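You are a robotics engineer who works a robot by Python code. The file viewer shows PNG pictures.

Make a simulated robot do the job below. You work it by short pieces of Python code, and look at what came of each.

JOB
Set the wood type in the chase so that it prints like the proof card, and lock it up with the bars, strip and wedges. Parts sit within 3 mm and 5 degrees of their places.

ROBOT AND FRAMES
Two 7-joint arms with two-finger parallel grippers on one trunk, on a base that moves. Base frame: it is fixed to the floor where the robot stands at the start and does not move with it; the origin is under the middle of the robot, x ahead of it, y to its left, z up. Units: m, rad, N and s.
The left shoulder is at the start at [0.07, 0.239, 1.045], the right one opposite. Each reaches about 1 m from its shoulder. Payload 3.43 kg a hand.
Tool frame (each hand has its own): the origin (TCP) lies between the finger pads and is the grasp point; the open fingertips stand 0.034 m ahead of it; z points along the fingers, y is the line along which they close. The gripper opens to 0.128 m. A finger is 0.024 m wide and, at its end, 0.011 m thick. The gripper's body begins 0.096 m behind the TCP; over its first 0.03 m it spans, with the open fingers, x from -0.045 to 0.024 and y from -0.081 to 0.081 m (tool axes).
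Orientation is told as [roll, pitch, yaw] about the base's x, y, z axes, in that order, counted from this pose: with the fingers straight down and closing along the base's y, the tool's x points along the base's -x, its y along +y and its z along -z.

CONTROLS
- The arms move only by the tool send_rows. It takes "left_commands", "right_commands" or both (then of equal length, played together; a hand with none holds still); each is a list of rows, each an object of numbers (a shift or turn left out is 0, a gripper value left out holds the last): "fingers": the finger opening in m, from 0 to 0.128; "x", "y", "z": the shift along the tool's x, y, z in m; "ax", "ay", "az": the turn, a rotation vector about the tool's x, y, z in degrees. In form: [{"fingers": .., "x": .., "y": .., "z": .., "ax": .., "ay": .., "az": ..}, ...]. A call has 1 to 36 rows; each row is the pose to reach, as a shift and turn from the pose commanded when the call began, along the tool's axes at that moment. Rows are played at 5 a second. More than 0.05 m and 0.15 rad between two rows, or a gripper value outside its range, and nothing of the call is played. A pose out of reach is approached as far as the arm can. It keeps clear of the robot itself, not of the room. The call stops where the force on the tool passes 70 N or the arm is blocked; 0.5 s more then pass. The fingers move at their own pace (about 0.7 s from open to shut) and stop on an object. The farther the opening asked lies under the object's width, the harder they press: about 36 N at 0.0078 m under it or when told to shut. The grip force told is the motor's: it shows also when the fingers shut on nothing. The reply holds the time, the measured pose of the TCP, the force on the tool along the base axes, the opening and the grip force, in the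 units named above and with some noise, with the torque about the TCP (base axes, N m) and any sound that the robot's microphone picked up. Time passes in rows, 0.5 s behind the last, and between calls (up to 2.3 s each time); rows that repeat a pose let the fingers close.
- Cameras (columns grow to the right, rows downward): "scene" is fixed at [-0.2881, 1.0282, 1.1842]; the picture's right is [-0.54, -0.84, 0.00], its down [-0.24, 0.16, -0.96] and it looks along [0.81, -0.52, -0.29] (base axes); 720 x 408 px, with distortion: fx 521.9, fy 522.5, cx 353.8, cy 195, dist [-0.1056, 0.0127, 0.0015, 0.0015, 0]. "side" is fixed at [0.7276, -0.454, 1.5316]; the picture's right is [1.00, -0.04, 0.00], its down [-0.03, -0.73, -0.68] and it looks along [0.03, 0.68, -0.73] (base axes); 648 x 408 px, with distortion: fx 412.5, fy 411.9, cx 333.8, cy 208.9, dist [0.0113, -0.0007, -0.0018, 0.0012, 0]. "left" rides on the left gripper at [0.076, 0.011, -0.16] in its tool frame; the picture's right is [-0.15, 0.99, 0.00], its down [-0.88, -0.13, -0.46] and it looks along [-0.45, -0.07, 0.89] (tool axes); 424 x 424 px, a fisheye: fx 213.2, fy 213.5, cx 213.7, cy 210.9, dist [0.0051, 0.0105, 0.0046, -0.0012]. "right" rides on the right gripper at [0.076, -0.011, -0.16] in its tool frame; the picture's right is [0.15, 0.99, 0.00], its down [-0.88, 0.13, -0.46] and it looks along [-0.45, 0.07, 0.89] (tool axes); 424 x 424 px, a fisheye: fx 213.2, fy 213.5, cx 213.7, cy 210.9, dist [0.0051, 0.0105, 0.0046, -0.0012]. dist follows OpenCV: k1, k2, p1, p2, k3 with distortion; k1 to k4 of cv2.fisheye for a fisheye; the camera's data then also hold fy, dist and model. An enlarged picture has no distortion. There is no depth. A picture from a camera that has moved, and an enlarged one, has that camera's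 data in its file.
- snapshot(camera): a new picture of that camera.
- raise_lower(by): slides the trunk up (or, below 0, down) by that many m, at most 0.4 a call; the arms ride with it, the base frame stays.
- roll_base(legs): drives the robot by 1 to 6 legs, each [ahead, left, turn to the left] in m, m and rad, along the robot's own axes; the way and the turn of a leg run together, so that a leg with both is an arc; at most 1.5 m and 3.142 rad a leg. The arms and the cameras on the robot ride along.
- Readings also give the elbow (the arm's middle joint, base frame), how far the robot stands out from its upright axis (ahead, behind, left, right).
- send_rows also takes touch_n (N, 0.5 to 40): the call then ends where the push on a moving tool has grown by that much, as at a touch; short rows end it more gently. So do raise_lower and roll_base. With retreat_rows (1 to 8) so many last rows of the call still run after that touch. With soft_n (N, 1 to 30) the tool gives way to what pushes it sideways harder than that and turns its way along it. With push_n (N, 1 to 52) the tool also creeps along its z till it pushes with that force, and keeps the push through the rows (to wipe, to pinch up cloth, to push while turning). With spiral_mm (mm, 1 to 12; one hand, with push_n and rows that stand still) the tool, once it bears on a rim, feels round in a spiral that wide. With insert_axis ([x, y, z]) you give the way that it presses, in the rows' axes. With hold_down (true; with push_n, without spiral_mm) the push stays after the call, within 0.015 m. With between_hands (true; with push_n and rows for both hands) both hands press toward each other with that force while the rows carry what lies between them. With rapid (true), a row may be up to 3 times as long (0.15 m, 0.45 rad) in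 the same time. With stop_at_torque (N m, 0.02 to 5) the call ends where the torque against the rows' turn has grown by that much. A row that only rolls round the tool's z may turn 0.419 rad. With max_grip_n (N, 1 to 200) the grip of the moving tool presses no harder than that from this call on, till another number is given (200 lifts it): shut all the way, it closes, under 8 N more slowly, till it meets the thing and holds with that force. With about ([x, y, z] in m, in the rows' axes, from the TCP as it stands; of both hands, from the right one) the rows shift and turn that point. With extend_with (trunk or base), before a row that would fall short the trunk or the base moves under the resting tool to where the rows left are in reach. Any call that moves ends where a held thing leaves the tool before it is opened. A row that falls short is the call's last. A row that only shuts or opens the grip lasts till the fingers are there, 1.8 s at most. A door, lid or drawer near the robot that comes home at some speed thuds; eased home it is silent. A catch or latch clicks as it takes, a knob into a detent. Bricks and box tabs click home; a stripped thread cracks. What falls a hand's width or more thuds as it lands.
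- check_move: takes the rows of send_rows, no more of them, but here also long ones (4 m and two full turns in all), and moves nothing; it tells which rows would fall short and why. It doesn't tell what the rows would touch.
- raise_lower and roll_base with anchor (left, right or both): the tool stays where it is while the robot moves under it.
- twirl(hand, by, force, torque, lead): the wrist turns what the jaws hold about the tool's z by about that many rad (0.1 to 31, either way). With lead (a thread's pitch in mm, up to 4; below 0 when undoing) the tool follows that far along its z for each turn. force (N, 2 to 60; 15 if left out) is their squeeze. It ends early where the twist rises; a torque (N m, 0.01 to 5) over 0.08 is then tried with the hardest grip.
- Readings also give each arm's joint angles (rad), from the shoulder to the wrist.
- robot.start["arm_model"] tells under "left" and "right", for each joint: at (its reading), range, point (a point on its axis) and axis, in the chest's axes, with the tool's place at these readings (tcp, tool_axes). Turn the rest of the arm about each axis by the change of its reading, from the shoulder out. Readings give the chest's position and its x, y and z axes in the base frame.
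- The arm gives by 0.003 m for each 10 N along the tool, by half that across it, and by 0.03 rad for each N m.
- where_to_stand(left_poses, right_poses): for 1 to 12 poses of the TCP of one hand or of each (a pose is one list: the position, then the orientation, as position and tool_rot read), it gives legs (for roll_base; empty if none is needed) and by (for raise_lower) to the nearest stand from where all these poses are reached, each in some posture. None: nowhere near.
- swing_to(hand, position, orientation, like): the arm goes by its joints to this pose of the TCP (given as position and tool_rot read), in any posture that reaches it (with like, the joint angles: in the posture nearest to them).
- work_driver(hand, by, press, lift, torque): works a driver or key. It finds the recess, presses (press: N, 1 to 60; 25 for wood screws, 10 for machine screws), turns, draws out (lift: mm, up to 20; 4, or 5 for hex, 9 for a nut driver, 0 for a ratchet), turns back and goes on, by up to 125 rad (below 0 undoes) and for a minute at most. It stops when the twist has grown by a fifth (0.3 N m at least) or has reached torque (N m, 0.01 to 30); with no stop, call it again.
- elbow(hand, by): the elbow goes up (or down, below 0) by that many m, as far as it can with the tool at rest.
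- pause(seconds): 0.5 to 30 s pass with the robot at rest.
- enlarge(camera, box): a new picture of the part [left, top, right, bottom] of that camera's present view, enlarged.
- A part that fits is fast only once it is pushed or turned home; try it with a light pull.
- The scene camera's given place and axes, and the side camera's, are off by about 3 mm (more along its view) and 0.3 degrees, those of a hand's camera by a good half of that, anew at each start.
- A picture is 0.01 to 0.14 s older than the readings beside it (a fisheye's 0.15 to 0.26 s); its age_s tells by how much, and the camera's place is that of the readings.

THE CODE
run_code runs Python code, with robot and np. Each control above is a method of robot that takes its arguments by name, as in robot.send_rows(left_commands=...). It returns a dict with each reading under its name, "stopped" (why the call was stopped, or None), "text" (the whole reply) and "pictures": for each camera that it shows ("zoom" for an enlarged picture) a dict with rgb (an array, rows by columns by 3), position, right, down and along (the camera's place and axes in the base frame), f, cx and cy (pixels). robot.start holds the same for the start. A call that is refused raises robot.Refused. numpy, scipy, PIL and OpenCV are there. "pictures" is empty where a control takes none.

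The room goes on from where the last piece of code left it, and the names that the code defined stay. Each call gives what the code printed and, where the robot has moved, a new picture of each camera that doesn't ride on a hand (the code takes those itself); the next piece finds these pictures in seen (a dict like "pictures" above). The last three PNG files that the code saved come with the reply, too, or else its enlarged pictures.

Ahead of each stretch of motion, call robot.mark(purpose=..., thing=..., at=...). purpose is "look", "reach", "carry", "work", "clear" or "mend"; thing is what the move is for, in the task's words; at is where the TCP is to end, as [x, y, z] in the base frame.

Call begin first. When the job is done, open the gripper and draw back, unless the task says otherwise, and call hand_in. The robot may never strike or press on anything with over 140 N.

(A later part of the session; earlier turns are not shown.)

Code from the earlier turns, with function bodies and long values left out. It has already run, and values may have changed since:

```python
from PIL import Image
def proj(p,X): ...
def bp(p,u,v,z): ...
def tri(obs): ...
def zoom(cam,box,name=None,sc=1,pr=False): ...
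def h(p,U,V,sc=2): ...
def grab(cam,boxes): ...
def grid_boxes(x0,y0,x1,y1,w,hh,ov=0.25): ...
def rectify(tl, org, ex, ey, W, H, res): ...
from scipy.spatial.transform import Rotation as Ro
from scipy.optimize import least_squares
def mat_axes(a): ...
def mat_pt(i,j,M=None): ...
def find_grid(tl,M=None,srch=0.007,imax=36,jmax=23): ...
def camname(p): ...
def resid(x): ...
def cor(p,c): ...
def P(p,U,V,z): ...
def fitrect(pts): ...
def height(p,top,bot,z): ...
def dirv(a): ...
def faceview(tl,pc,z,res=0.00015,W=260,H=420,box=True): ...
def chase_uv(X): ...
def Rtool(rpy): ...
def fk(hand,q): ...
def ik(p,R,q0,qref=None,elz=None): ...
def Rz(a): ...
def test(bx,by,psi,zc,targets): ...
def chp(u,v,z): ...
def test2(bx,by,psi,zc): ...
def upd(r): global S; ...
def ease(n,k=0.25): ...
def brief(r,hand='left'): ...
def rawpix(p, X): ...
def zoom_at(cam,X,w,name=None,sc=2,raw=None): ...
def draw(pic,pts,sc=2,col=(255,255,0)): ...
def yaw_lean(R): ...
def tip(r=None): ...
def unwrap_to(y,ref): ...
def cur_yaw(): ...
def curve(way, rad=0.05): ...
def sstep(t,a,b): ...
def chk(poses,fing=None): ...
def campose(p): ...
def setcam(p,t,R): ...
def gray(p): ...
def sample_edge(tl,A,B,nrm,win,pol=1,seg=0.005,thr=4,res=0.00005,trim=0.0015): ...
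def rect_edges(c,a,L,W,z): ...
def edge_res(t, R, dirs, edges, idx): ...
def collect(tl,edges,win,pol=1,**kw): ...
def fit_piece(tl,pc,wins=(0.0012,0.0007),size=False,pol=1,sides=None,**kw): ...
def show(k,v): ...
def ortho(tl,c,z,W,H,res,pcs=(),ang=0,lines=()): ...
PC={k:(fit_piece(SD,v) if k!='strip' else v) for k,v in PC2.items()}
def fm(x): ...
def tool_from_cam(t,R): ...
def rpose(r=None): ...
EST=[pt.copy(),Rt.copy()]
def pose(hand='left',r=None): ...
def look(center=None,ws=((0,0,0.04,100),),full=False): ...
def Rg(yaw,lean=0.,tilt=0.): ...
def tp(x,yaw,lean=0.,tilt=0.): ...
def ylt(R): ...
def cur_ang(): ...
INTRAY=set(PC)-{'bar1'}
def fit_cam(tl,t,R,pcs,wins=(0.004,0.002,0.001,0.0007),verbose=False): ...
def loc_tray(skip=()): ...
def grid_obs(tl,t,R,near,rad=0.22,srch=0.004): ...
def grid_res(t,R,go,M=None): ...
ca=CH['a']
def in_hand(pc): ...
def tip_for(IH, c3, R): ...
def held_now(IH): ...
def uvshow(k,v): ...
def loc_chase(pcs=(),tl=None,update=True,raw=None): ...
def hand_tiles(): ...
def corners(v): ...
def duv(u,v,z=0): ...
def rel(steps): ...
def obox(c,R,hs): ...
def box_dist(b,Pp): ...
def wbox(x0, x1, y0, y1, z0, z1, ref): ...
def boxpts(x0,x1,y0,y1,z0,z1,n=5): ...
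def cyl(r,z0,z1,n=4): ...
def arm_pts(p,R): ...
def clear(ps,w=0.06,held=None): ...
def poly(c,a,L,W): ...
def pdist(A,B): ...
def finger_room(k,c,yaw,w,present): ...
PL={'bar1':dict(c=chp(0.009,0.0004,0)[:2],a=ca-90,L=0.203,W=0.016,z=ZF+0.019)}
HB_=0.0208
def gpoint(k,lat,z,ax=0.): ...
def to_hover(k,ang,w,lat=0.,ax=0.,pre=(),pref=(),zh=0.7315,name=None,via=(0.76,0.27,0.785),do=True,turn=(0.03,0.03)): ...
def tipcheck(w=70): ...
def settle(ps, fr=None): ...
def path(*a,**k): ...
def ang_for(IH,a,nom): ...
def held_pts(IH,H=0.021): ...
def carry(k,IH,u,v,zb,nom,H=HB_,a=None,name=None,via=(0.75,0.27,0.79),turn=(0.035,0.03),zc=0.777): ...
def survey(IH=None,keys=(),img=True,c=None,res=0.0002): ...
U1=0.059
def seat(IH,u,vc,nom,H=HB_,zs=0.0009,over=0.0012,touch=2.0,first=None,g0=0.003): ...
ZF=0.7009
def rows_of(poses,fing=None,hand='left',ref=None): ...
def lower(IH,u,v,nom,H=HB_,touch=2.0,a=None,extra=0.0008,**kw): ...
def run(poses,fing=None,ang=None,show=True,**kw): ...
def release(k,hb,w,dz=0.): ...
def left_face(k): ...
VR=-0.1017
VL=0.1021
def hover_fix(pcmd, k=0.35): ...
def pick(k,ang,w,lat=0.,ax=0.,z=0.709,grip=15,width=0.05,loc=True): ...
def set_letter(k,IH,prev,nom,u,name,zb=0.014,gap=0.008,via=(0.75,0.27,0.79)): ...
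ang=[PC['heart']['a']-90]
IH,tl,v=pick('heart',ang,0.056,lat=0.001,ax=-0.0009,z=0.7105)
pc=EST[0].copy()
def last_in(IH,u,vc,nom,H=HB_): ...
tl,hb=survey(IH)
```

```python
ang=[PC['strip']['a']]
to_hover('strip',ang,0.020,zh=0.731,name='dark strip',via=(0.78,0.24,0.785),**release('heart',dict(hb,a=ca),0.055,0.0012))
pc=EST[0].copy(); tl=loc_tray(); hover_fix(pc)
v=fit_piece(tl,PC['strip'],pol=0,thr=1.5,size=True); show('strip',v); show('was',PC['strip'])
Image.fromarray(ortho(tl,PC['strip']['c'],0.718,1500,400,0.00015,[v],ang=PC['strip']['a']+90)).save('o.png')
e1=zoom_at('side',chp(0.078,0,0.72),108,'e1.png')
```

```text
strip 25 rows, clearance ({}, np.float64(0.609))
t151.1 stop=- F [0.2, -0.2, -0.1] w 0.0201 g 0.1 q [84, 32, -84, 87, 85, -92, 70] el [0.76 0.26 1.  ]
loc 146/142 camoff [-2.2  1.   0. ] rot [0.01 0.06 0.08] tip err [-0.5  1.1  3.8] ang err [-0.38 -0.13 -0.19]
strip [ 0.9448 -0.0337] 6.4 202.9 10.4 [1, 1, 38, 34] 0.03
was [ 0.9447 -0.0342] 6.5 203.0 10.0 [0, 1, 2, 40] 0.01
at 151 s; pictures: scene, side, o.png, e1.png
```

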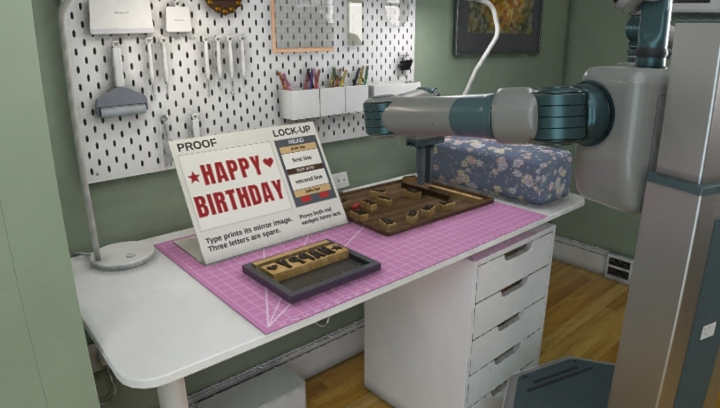

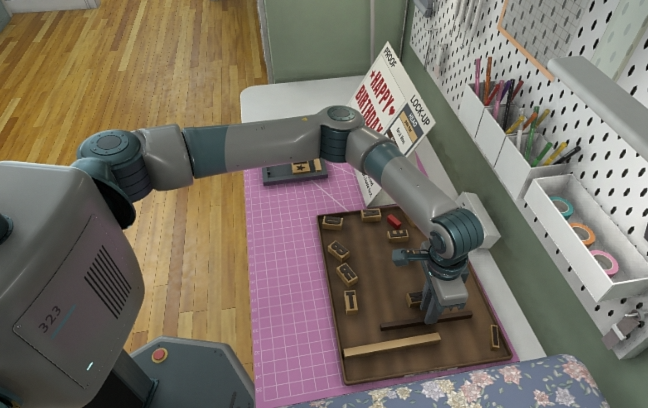

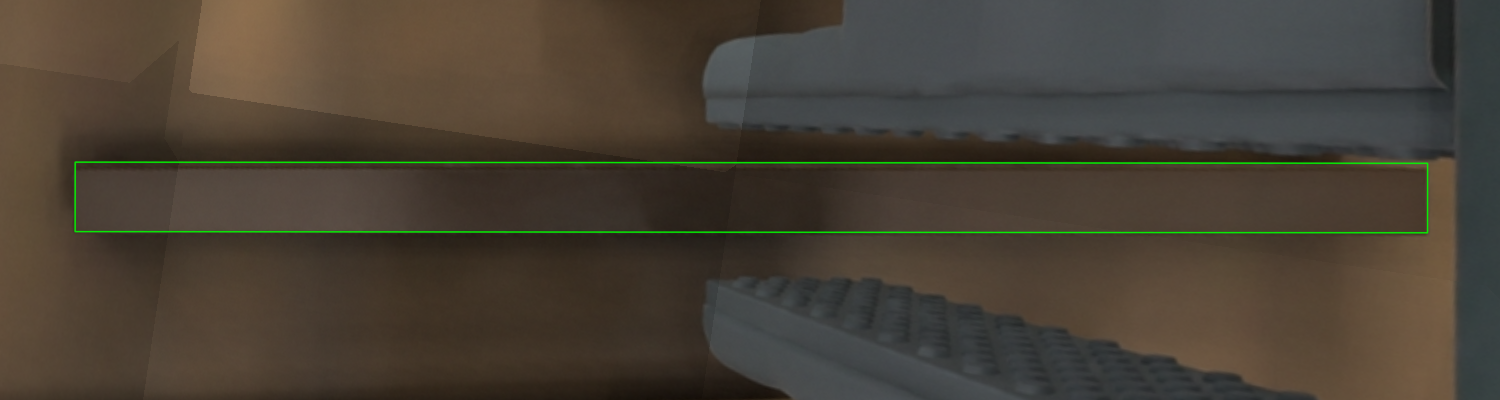

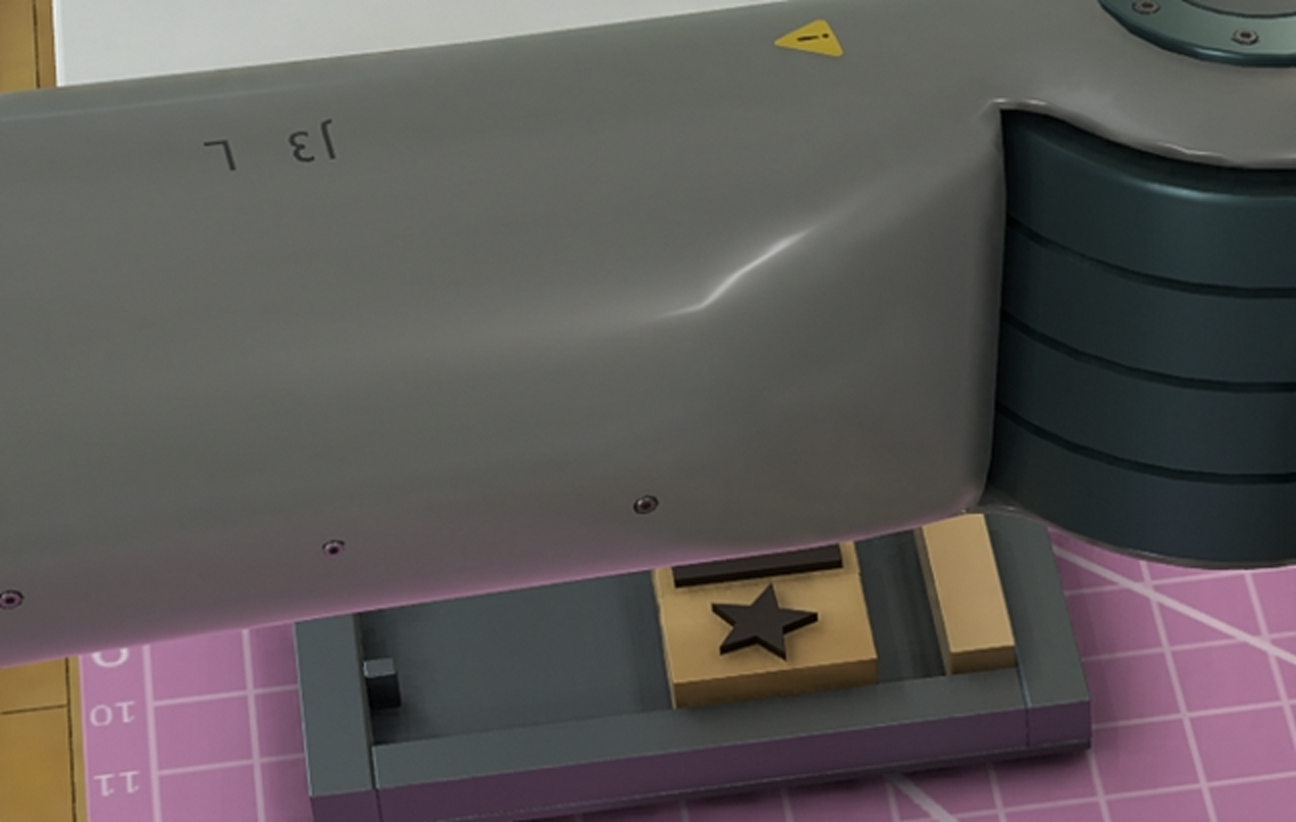

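```python
PC['strip']['c']=np.array([0.9448,-0.0340]);PC['strip']['a']=6.45
g=gpoint('strip',0,0.706); t0=tip()
ps=[tp(np.r_[g[:2],t0[2]-0.002],*ang)]+[tp(np.r_[g[:2],t0[2]-0.002+(g[2]-t0[2]+0.002)*s],*ang) for s in ease(4)]
r=run(ps+[ps[-1]],ang=ang,touch_n=4); assert not r['stopped']
r=run([pose()],0.0,max_grip_n=18); assert abs(r['left_grip_width']-0.010)<0.002
INTRAY.discard('strip'); tl=loc_tray()
sv=dict(PC['strip'],c=PC['strip']['c']+dirv(ang[0]+90)[:2]*((tip()[:2]-PC['strip']['c'])@dirv(ang[0]+90)[:2]),a=cur_ang()[0])
IH=in_hand(sv); print(IH['o']*1000)
def bar_pose(IH,u,vq,zq,phi,nom=-82):
    """tool pose that puts the bar's lower left edge at (vq,zq), the bar rising by phi toward its right end"""
    Rb=Ro.from_rotvec(dirv(ca)*np.radians(-phi)).as_matrix()@Rz(ca-90)
    assert phi==0 or Rb[2,0]*phi>0
    c=chp(u,vq,ZF+zq)+Rb[:,0]*0.1015+Rb[:,2]*0.019; R=Rb@IH['R'].T
    s=least_squares(lambda x:Ro.from_matrix(Rg(*x).T@R).as_rotvec(),[nom,0,0.]); assert abs(s.x[0]-nom)<5
    return c-R@IH['o'],s.x
def bar_state(IH):
    p,R=pose(); Rb=R@IH['R']; c=tip()+R@IH['o']; q=c-Rb[:,0]*0.1015-Rb[:,2]*0.019; e=c+Rb[:,0]*0.1015-Rb[:,2]*0.019
    print(' bar bottom left (u,v,z)',(np.r_[chase_uv(q),q[2]-ZF]*1000).round(1),'right',(np.r_[chase_uv(e),e[2]-ZF]*1000).round(1)); return np.r_[chase_uv(q),q[2]-ZF]
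US=0.107
g,an=bar_pose(IH,US,VL-0.007,0.008,3.5); print(an); t0=tip()
ps,fr=path([np.r_[t0[:2],0.772],(0.73,0.22,0.79),np.r_[g[:2],0.78],g],an,rad=[0.03,0.15,0.028],turn=(0.035,0.03))
print(clear(ps,0.02,held_pts(IH))); t=chk(ps); assert t.startswith('every')
robot.mark(purpose='carry',thing='dark strip',at=(ps[-1][0]-[0,0,0.013]).tolist())
r=run(ps,ang=an); assert not r['stopped']
pc=EST[0].copy(); tl,_=survey(); hover_fix(pc); q=bar_state(IH)
e2=zoom_at('scene',chp(0.1,0,0.72),130,'e2.png')
```

```text
t152.8 stop=- F [-0.1, -0.6, -0.1] w 0.0201 g 0.0 q [82, 32, -86, 87, 83, -89, 71] el [0.77 0.25 0.99]
t153.7 stop=- F [-0.3, -0.32, 0.23] w 0.0092 g 17.3 q [82, 32, -86, 87, 83, -89, 71] el [0.77 0.25 0.99]
loc 138/134 camoff [-1.6  0.6  0.4] rot [-0.04  0.01 -0.04] tip err [-1.6 -0.4  1. ] ang err [ 0.19 -0.25  0.34]
[ -1.69042237   0.02183617 -10.99613975]
[-82.05         3.76880854  -0.16207084]
({}, np.float64(0.607))
22 rows: every row is in reach
t158.9 stop=- F [-0.6, 0.7, -0.5] w 0.0091 g 17.2 q [83, 115, -93, 109, 94, -79, -79] el [0.28 0.55 1.05]
loc 33 pts med 0.08 camoff [ 1.3 -0.4 -0.4] rot [0.04 0.14 0.05] tip err(u,v,z) [-2.9  1.5 -1.2] ang err [-0.28  0.43 -0.04] walls(head,foot,left,right) [None, (0.11, 12), (0.1, 8), (-0.21, 7)]
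 bar bottom left (u,v,z) [105.3  96.    6.9] right [ 105.3 -106.6   20. ]
at 159 s; pictures: scene, side, o.png, e2.png
```

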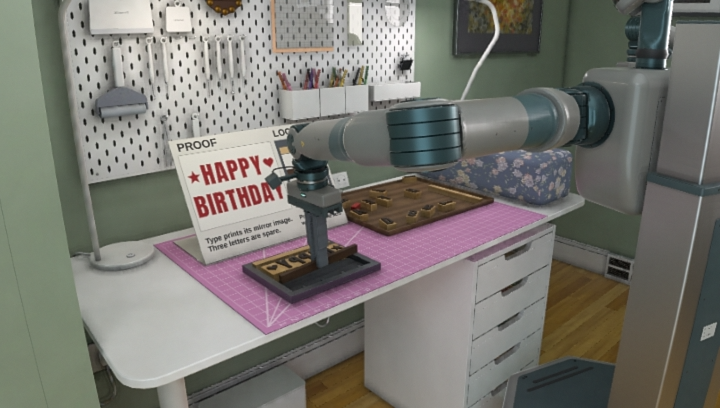

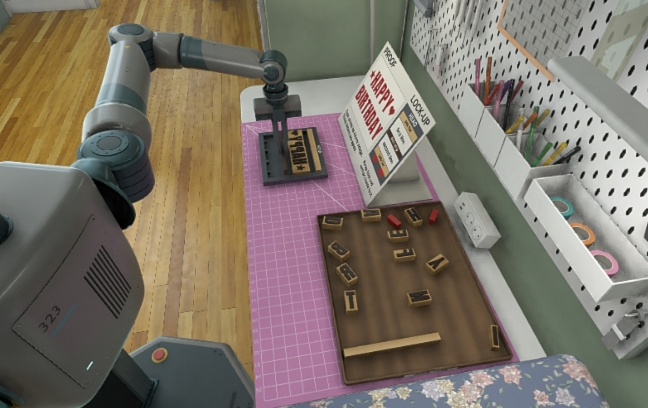

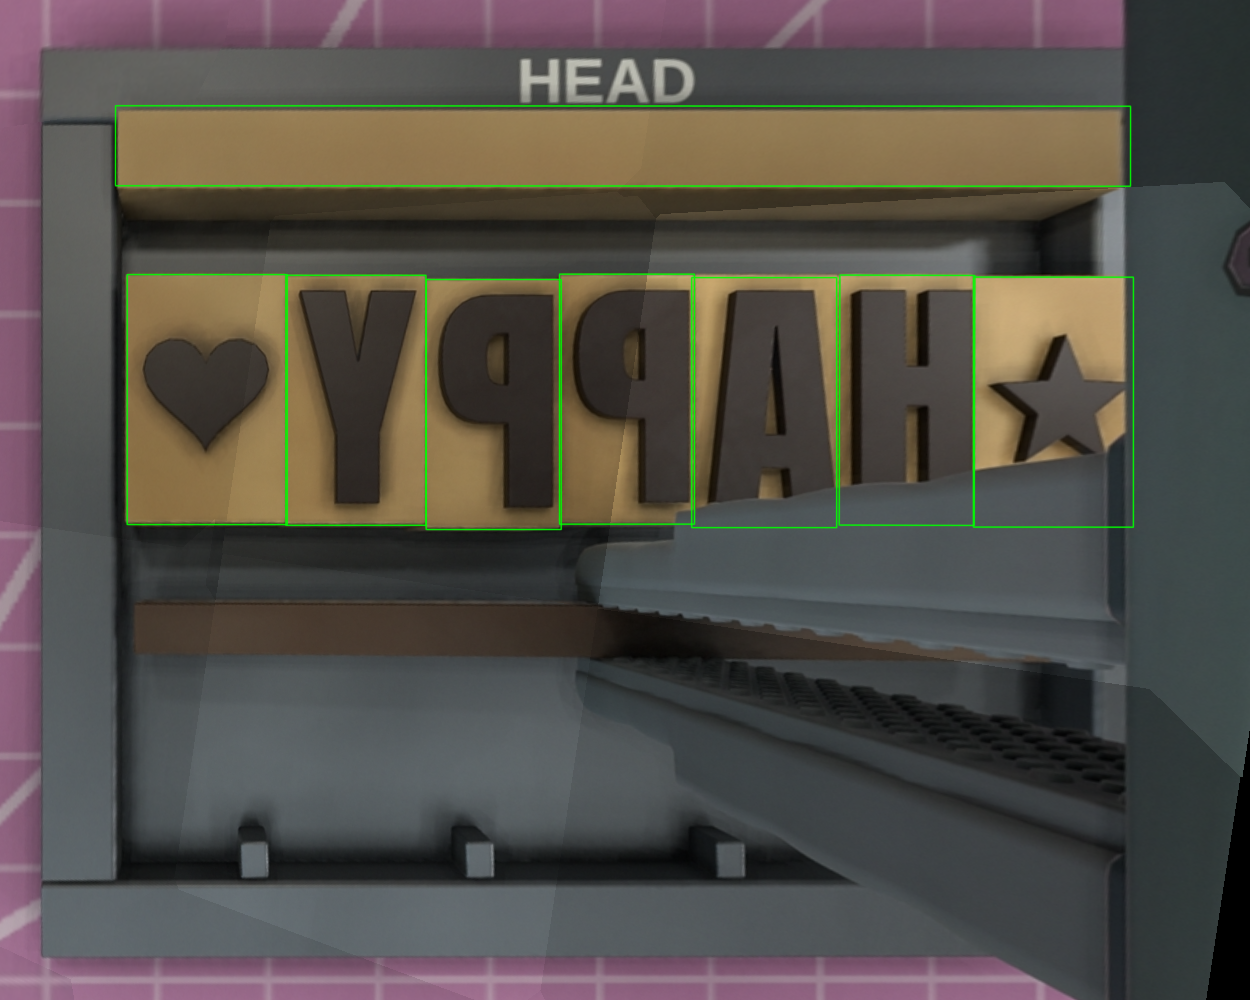

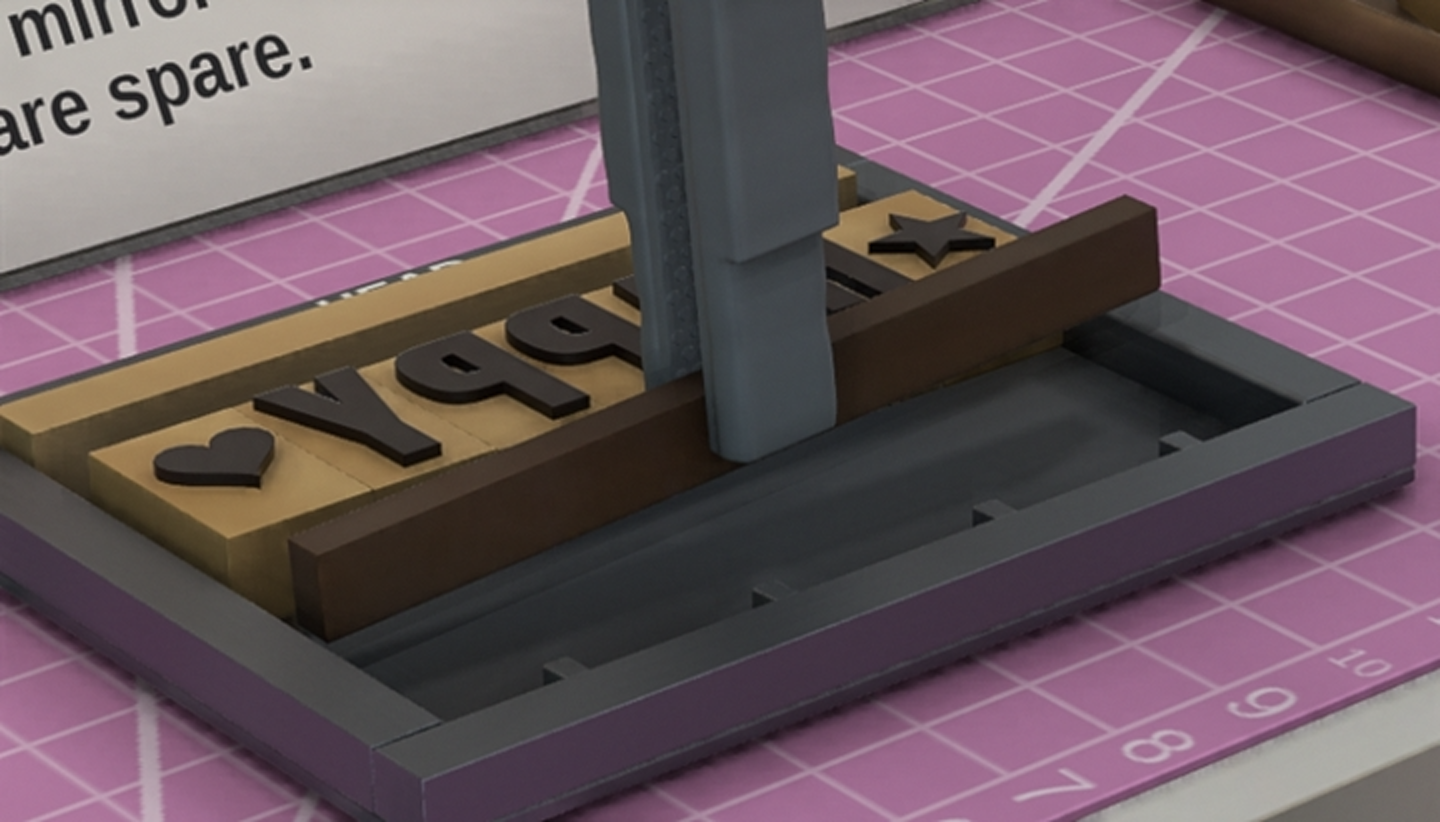

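```python
q=bar_state(IH); dv=(VL-0.0005-q[1])*1000
r=run(rel([(0.4,dv*0.45,-0.8),(0.7,dv-1.2,-1.6),(0.7,dv-0.2,-1.6),(0.7,dv+0.6,-1.6),(0.7,dv+1.3,-1.6),(0.7,dv+1.3,-1.6)]),touch_n=2.0)
tl,_=survey(img=False); q=bar_state(IH)
if r['stopped'] and abs(q[1]-(VL-0.0005))<0.0015:
    ph0=np.degrees(np.arcsin((pose()[1]@IH['R'])[2,0]))
    steps=[(q[1]+0.0001,q[2]-0.0008,ph0*0.8),(q[1]+0.0002,q[2]-0.0014,ph0*0.6),(q[1]+0.0003,q[2]*0.6,ph0*0.4),(q[1]+0.0002,q[2]*0.4,ph0*0.2),(q[1],0.001,0.0),(q[1],0.0,0.0)]
    ps=[]
    for vq,zq,phi in steps:
        g,an=bar_pose(IH,q[0],vq,zq,phi); ps.append(tp(g,*an))
    r=run(ps+[ps[-1]],ang=an,touch_n=4.5)
    tl,_=survey(); q=bar_state(IH)
e2=zoom_at('scene',chp(0.1,0,0.72),130,'e2.png')
```

```text
bar bottom left (u,v,z) [105.3  96.    6.9] right [ 105.3 -106.6   20. ]
t160.3 stop=- F [-0.1, -0.9, -0.4] w 0.0091 g 17.0 q [83, 115, -93, 109, 94, -79, -80] el [0.28 0.55 1.05]
loc 33 pts med 0.11 camoff [ 2.  -1.7 -1.4] rot [ 0.09 -0.08  0.1 ] tip err(u,v,z) [-1.3 -1.8  0.1] ang err [ 0.05 -0.21 -0.04] walls(head,foot,left,right) [None, (0.01, 11), (0.04, 12), (0.26, 13)]
 bar bottom left (u,v,z) [104.6 101.1   5.4] right [ 104.8 -101.5   18.5]
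at 160 s; pictures: scene, side, e2.png
```

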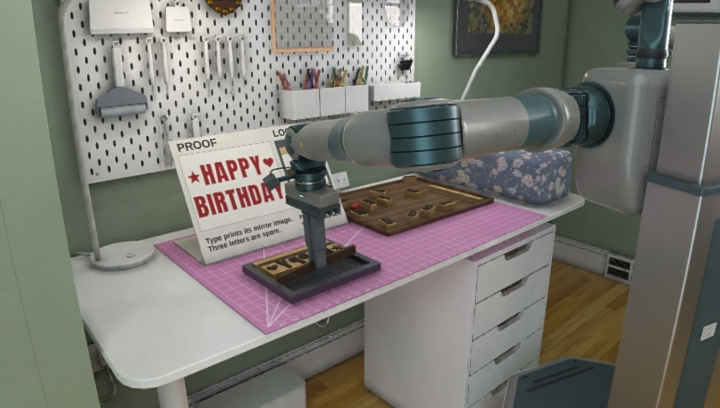

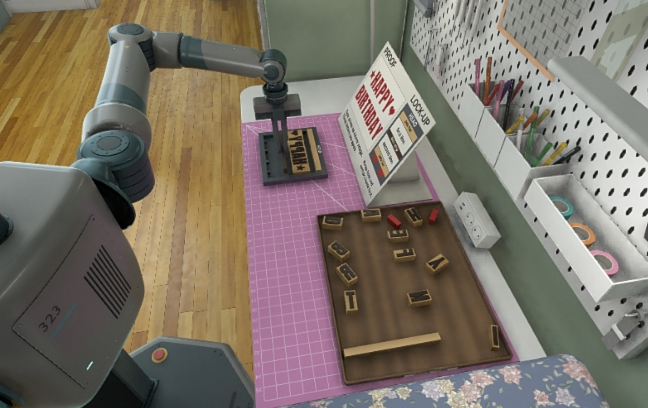

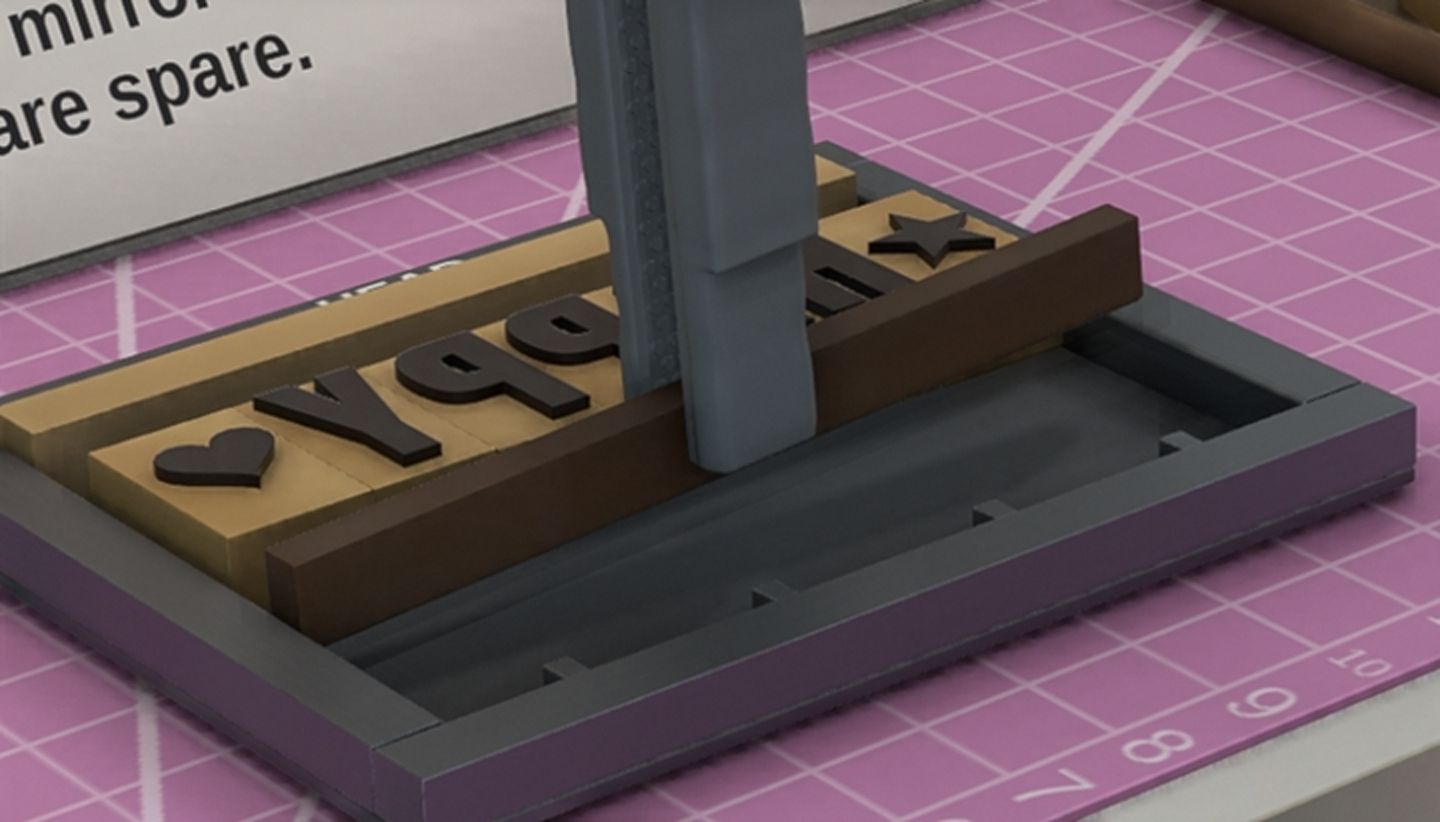

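```python
ph0=np.degrees(np.arcsin((pose()[1]@IH['R'])[2,0]))
steps=[(q[1]+0.0003,q[2]-0.0008,ph0*0.8),(q[1]+0.0004,q[2]-0.0014,ph0*0.6),(q[1]+0.0004,q[2]*0.6,ph0*0.4),(q[1]+0.0002,q[2]*0.4,ph0*0.2),(q[1]-0.0002,0.001,0.0),(q[1]-0.0004,0.0,0.0)]
ps=[]
for vq,zq,phi in steps:
    g,an=bar_pose(IH,q[0],vq,zq,phi); ps.append(tp(g,*an))
r=run(ps+[ps[-1]],ang=an,touch_n=4.5)
tl,_=survey(img=False); q=bar_state(IH)
e2=zoom_at('scene',chp(0.1,0,0.72),130,'e2.png')
```

```text
t161.9 stop=- F [0.3, -0.6, -0.6] w 0.0091 g 17.6 q [85, 115, -97, 111, 88, -78, -76] el [0.28 0.55 1.05]
loc 33 pts med 0.07 camoff [ 2.  -0.3  0.2] rot [0.03 0.06 0.1 ] tip err(u,v,z) [-0.5  1.3  0.5] ang err [ 0.08  0.13 -0.09] walls(head,foot,left,right) [None, (0.03, 12), (0.11, 11), None]
 bar bottom left (u,v,z) [103.9 102.    0.7] right [ 104.2 -101.     0.3]
at 162 s; pictures: scene, side, e2.png
```

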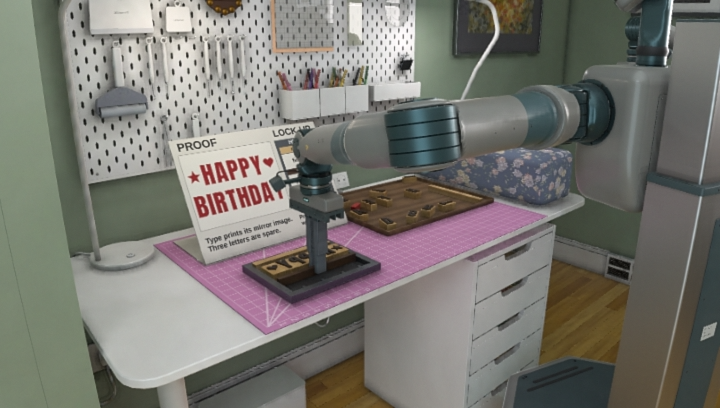

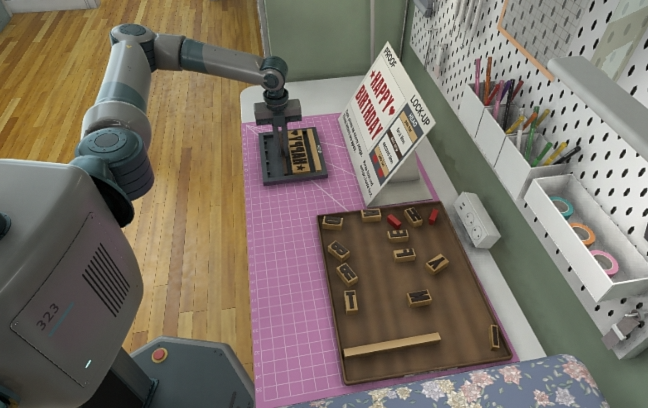

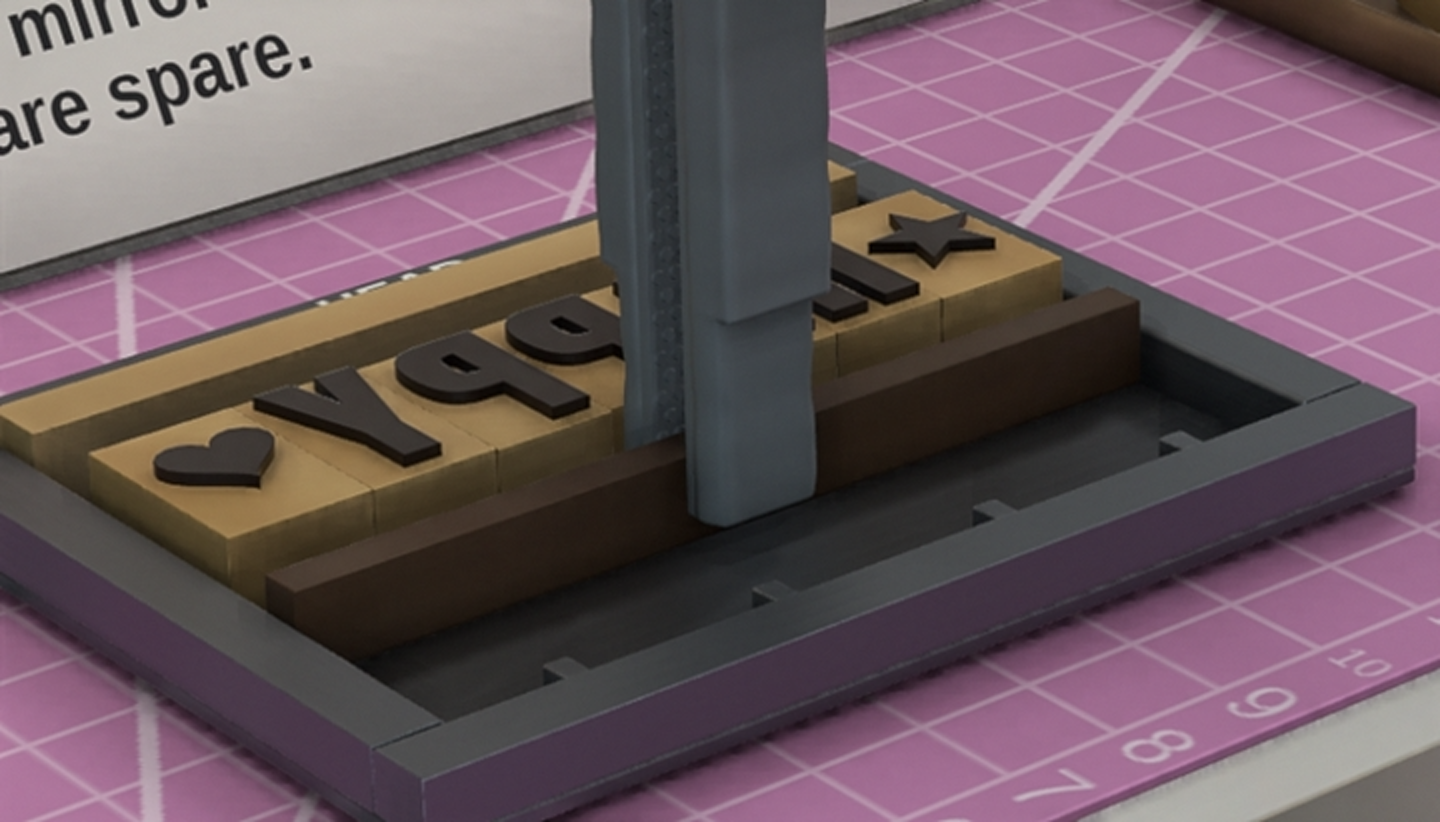

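```python
y0=ca-90; t0=tip(); p,R=pose()
pre=[(p+duv(0.5,0,-0.4),R)]*2
up=[tp(chp(0.1046,0,ZF+0.018),y0),tp(chp(0.106,0,ZF+0.027),y0,0,-1),tp(chp(0.118,0,ZF+0.030),y0,0,-2),tp(chp(0.130,0,ZF+0.027),y0,0,-3.5),tp(chp(0.1325,0,ZF+0.019),y0,0,-4),tp(chp(0.1325,0,ZF+0.011),y0,0,-4),tp(chp(0.132,0,ZF+0.0065),y0,0,-4)]
robot.mark(purpose='clear',thing='dark strip',at=up[-1][0].tolist())
r=run(pre+up,[None,0.014]+[None]*len(up),ang=[y0,0,-4]); assert not r['stopped']
us=list(np.arange(0.128,0.0975,-0.0045))+[0.096,0.0945,0.0932,0.092,0.091]
ps=[tp(chp(u,0,ZF+0.0058),y0,0,-4) for u in us]
robot.mark(purpose='work',thing='dark strip and first line, pushed up to the head bar',at=ps[-1][0].tolist())
r=run(ps+[ps[-1]],touch_n=4.5)
for k in ['star','H2','A2','P1','P2','Y1','heart']: PL[k]['c']=chp(0.041,chase_uv(PL[k]['c'])[1],0)[:2]; PL[k]['a']=ca
PL['strip']=dict(c=chp(0.071,0.0003,0)[:2],a=ca-90,L=0.203,W=0.010,z=ZF+0.019)
tl,_=survey(); print(chase_uv(tip()),tip()[2]-ZF)
e1=zoom_at('side',chp(0.078,0,0.72),108,'e1.png')
```

```text
t164.3 stop=- F [0.7, 0.7, 0.2] w 0.0143 g 0.1 q [86, 121, -99, 117, 85, -74, -76] el [0.24 0.53 1.05]
t167.1 stop=- F [-3.2, 0.1, 0.7] w 0.0136 g 0.1 q [85, 116, -98, 113, 86, -74, -75] el [0.27 0.55 1.05]
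loc 32 pts med 0.06 camoff [ 1.9 -1.4 -0.6] rot [0.22 0.05 0.1 ] tip err(u,v,z) [ 2.4 -1.1 -0.2] ang err [0.15 0.06 0.01] walls(head,foot,left,right) [None, (0.04, 14), (0.05, 9), None]
[ 0.09343051 -0.0011386 ] 0.005627962077227711
at 167 s; pictures: scene, side, o.png, e1.png
```

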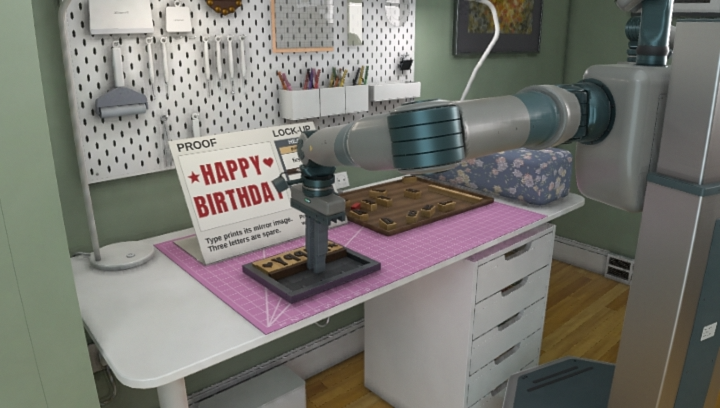

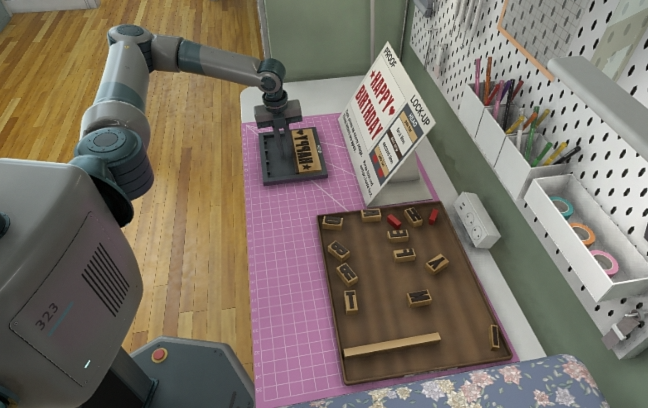

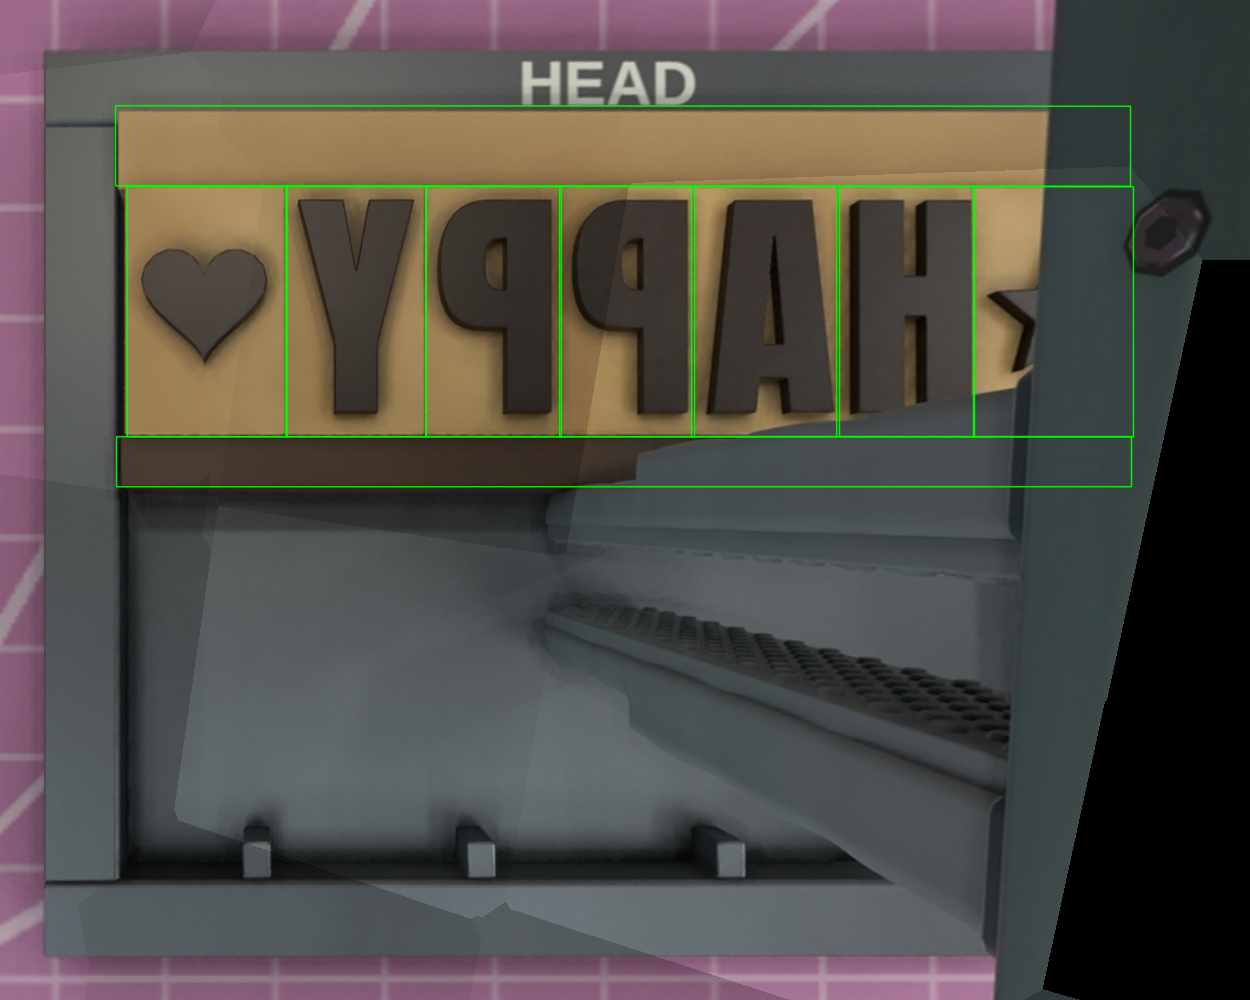

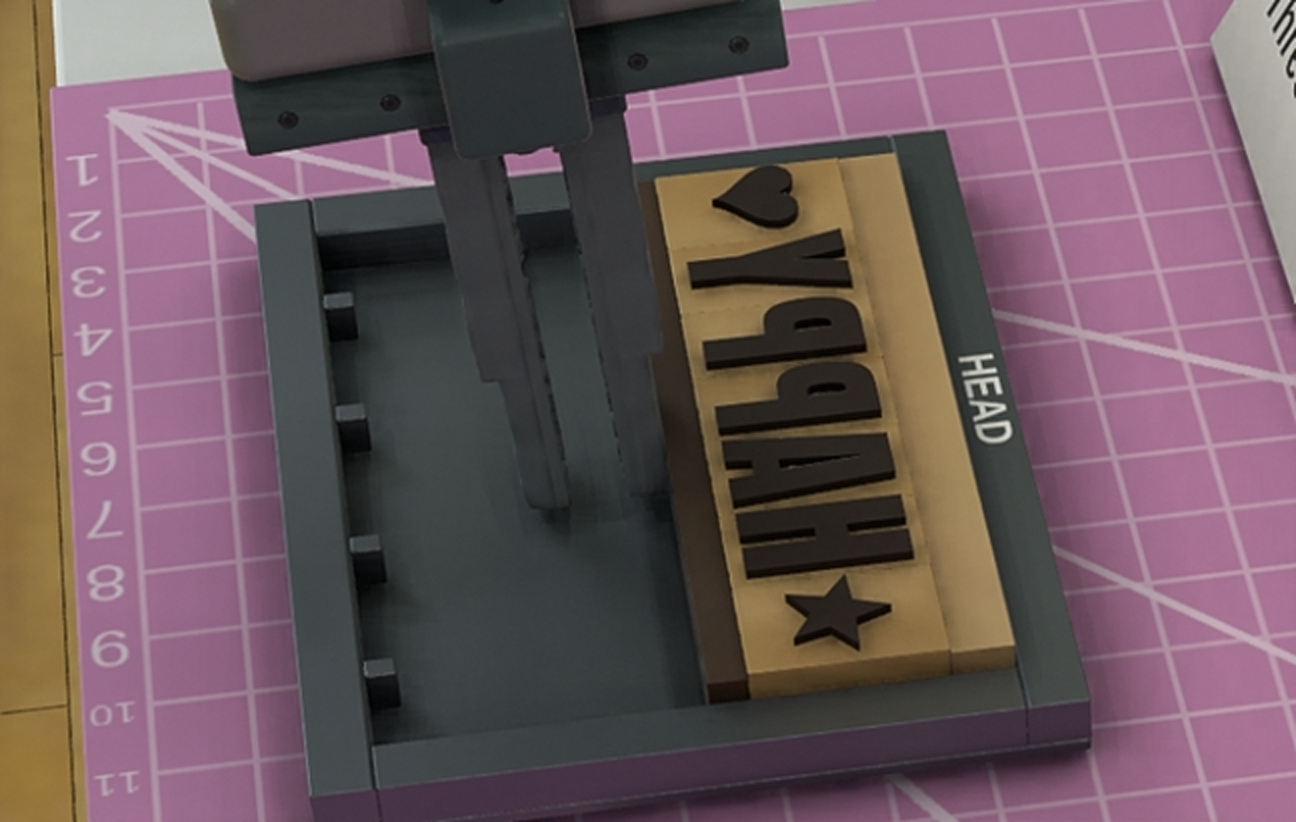

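```python
U2=0.116; Z2=0.7128
def seat(IH,u,vc,nom,H=HB_,zs=0.0012,over=0.0014,touch=2.5,first=None,g0=0.003):
    ang=ang_for(IH,ca,nom); R=Rg(*ang); now=held_now(IH); uv=chase_uv(now['c']); zb=now['z']-ZF-H
    tiph=H-(R@IH['o'])[2]
    if u>0.1 and abs(ang[1])<5: zs=max(zs,0.0126+0.0016-tiph)
    vs=vc+g0 if first is None else first
    pts=[(u,(uv[1]+vs)/2,zb-0.003),(u,vs,max(zs+0.002,zb*0.45)),(u,vs,zs+0.0008)]
    v=vs
    while v>vc+0.0045: v=max(v-0.004,vc+0.003); pts.append((u,v,zs))
    pts+=[(u,vc+0.0014,zs),(u,vc+0.0002,zs),(u,vc-over/2,zs),(u,vc-over,zs)]
    ps=[tp(tip_for(IH,chp(a,b,ZF+H+z),R),*ang) for a,b,z in pts]
    r=run(ps+[ps[-1]],ang=ang,touch_n=touch,show=False); print(f' seat (tips {tiph*1000:.1f} over its foot, zs {zs*1000:.1f}):',(r['stopped'] or 'no stop')[:18],'of',len(ps)+1,'F',r['left_wrist_force'])
    if r['stopped']: EST[1]=R
    return r
def drop(hb,IH):
    tiph=HB_-(pose()[1]@IH['o'])[2]; return max(0,hb['z']-ZF-HB_-max(0,0.0128-tiph)-0.0002)
p,R=pose(); back=[(p+duv(4,0,2),R)]
ang=[PC['B']['a']-90]
to_hover('B',ang,0.058,lat=0.0015,name='letter B of BIRTHDAY',via=(0.70,0.33,0.785),pre=back,pref=[None])
IH,tl,v=pick('B',ang,0.058,lat=0.0015,z=Z2,grip=13)
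PL['wall']=dict(c=chp(U2,VR-0.001,0)[:2],a=ca,L=0.05,W=0.002,z=0.7135)
tl,hb=set_letter('B',IH,'wall',-82,U2,'letter B of BIRTHDAY',zb=0.013,via=(0.70,0.33,0.79)); del PL['wall']
```

```text
B 23 rows, clearance ({}, np.float64(0.483))
t172.3 stop=- F [-0.2, -0.1, -0.2] w 0.0577 g 0.1 q [82, 67, -87, 127, 85, -89, 112] el [0.62 0.47 1.01]
loc 49/45 camoff [-2.5 -0.3 -0.5] rot [-0.05  0.01  0.04] tip err [1.  2.6 2.8] ang err [ 0.06 -0.28  0.03]
 piece moved 0.09 -0.09 [5, 5, 9, 9]
t173.9 stop=- F [0.0, 0.1, 0.3] w 0.0577 g 0.1 q [80, 67, -87, 127, 82, -87, 112] el [0.62 0.46 1.  ]
t175.4 stop=- F [-0.11, 0.02, -0.04] w 0.0492 g 10.3 q [80, 67, -87, 127, 83, -87, 112] el [0.62 0.46 1.  ]
loc 31/30 camoff [ 3.6 -0.6  0.2] rot [0.05 0.58 0.12] tip err [ 7.4  0.4 -1.3] ang err [0.07 0.45 0.1 ]
 in hand (tool x,y,z mm) [ 5.   0.4 -8.3] ang -0.01 [0, 5, 8, 0]
B 22 rows, clearance ({}, np.float64(0.42))
t180.1 stop=- F [0.2, -0.3, -0.2] w 0.0492 g 10.6 q [85, 114, -96, 126, 85, -80, -60] el [0.28 0.55 1.05]
loc 33 pts med 0.12 camoff [ 2.5 -0.  -0.2] rot [-0.04 -0.17  0.02] tip err(u,v,z) [ 4.8  1.4 -1.4] ang err [-0.26 -0.53  0.08] walls(head,foot,left,right) [None, (0.1, 17), (0.11, 2), (0.63, 2)]
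  held pred: u 120.9 v -78.7 ztop 32.4 ang 0.1 None 0
  held seen: u 120.9 v -78.7 ztop 32.4 ang 0.0 [0, 4, 9, 0] 0.02
 seat (tips 12.5 over its foot, zs 1.7): stopped in row 3 ( of 8 F [0.8, -0.2, 0.5]
loc 31 pts med 0.11 camoff [ 1.9 -0.1 -1.1] rot [ 0.11 -0.07  0.03] tip err(u,v,z) [ 3.  -0.5 -2.7] ang err [ 0.08  0.14 -0.36] walls(head,foot,left,right) [None, (0.12, 13), (0.12, 2), (0.36, 2)]
  held pred: u 119.1 v -81.9 ztop 26.7 ang -0.4 None 0
  held seen: u 119.1 v -81.9 ztop 26.7 ang -0.2 [0, 5, 9, 0] 0.02
  gap to wall 6.26
at 181 s; pictures: scene, side, o.png
```

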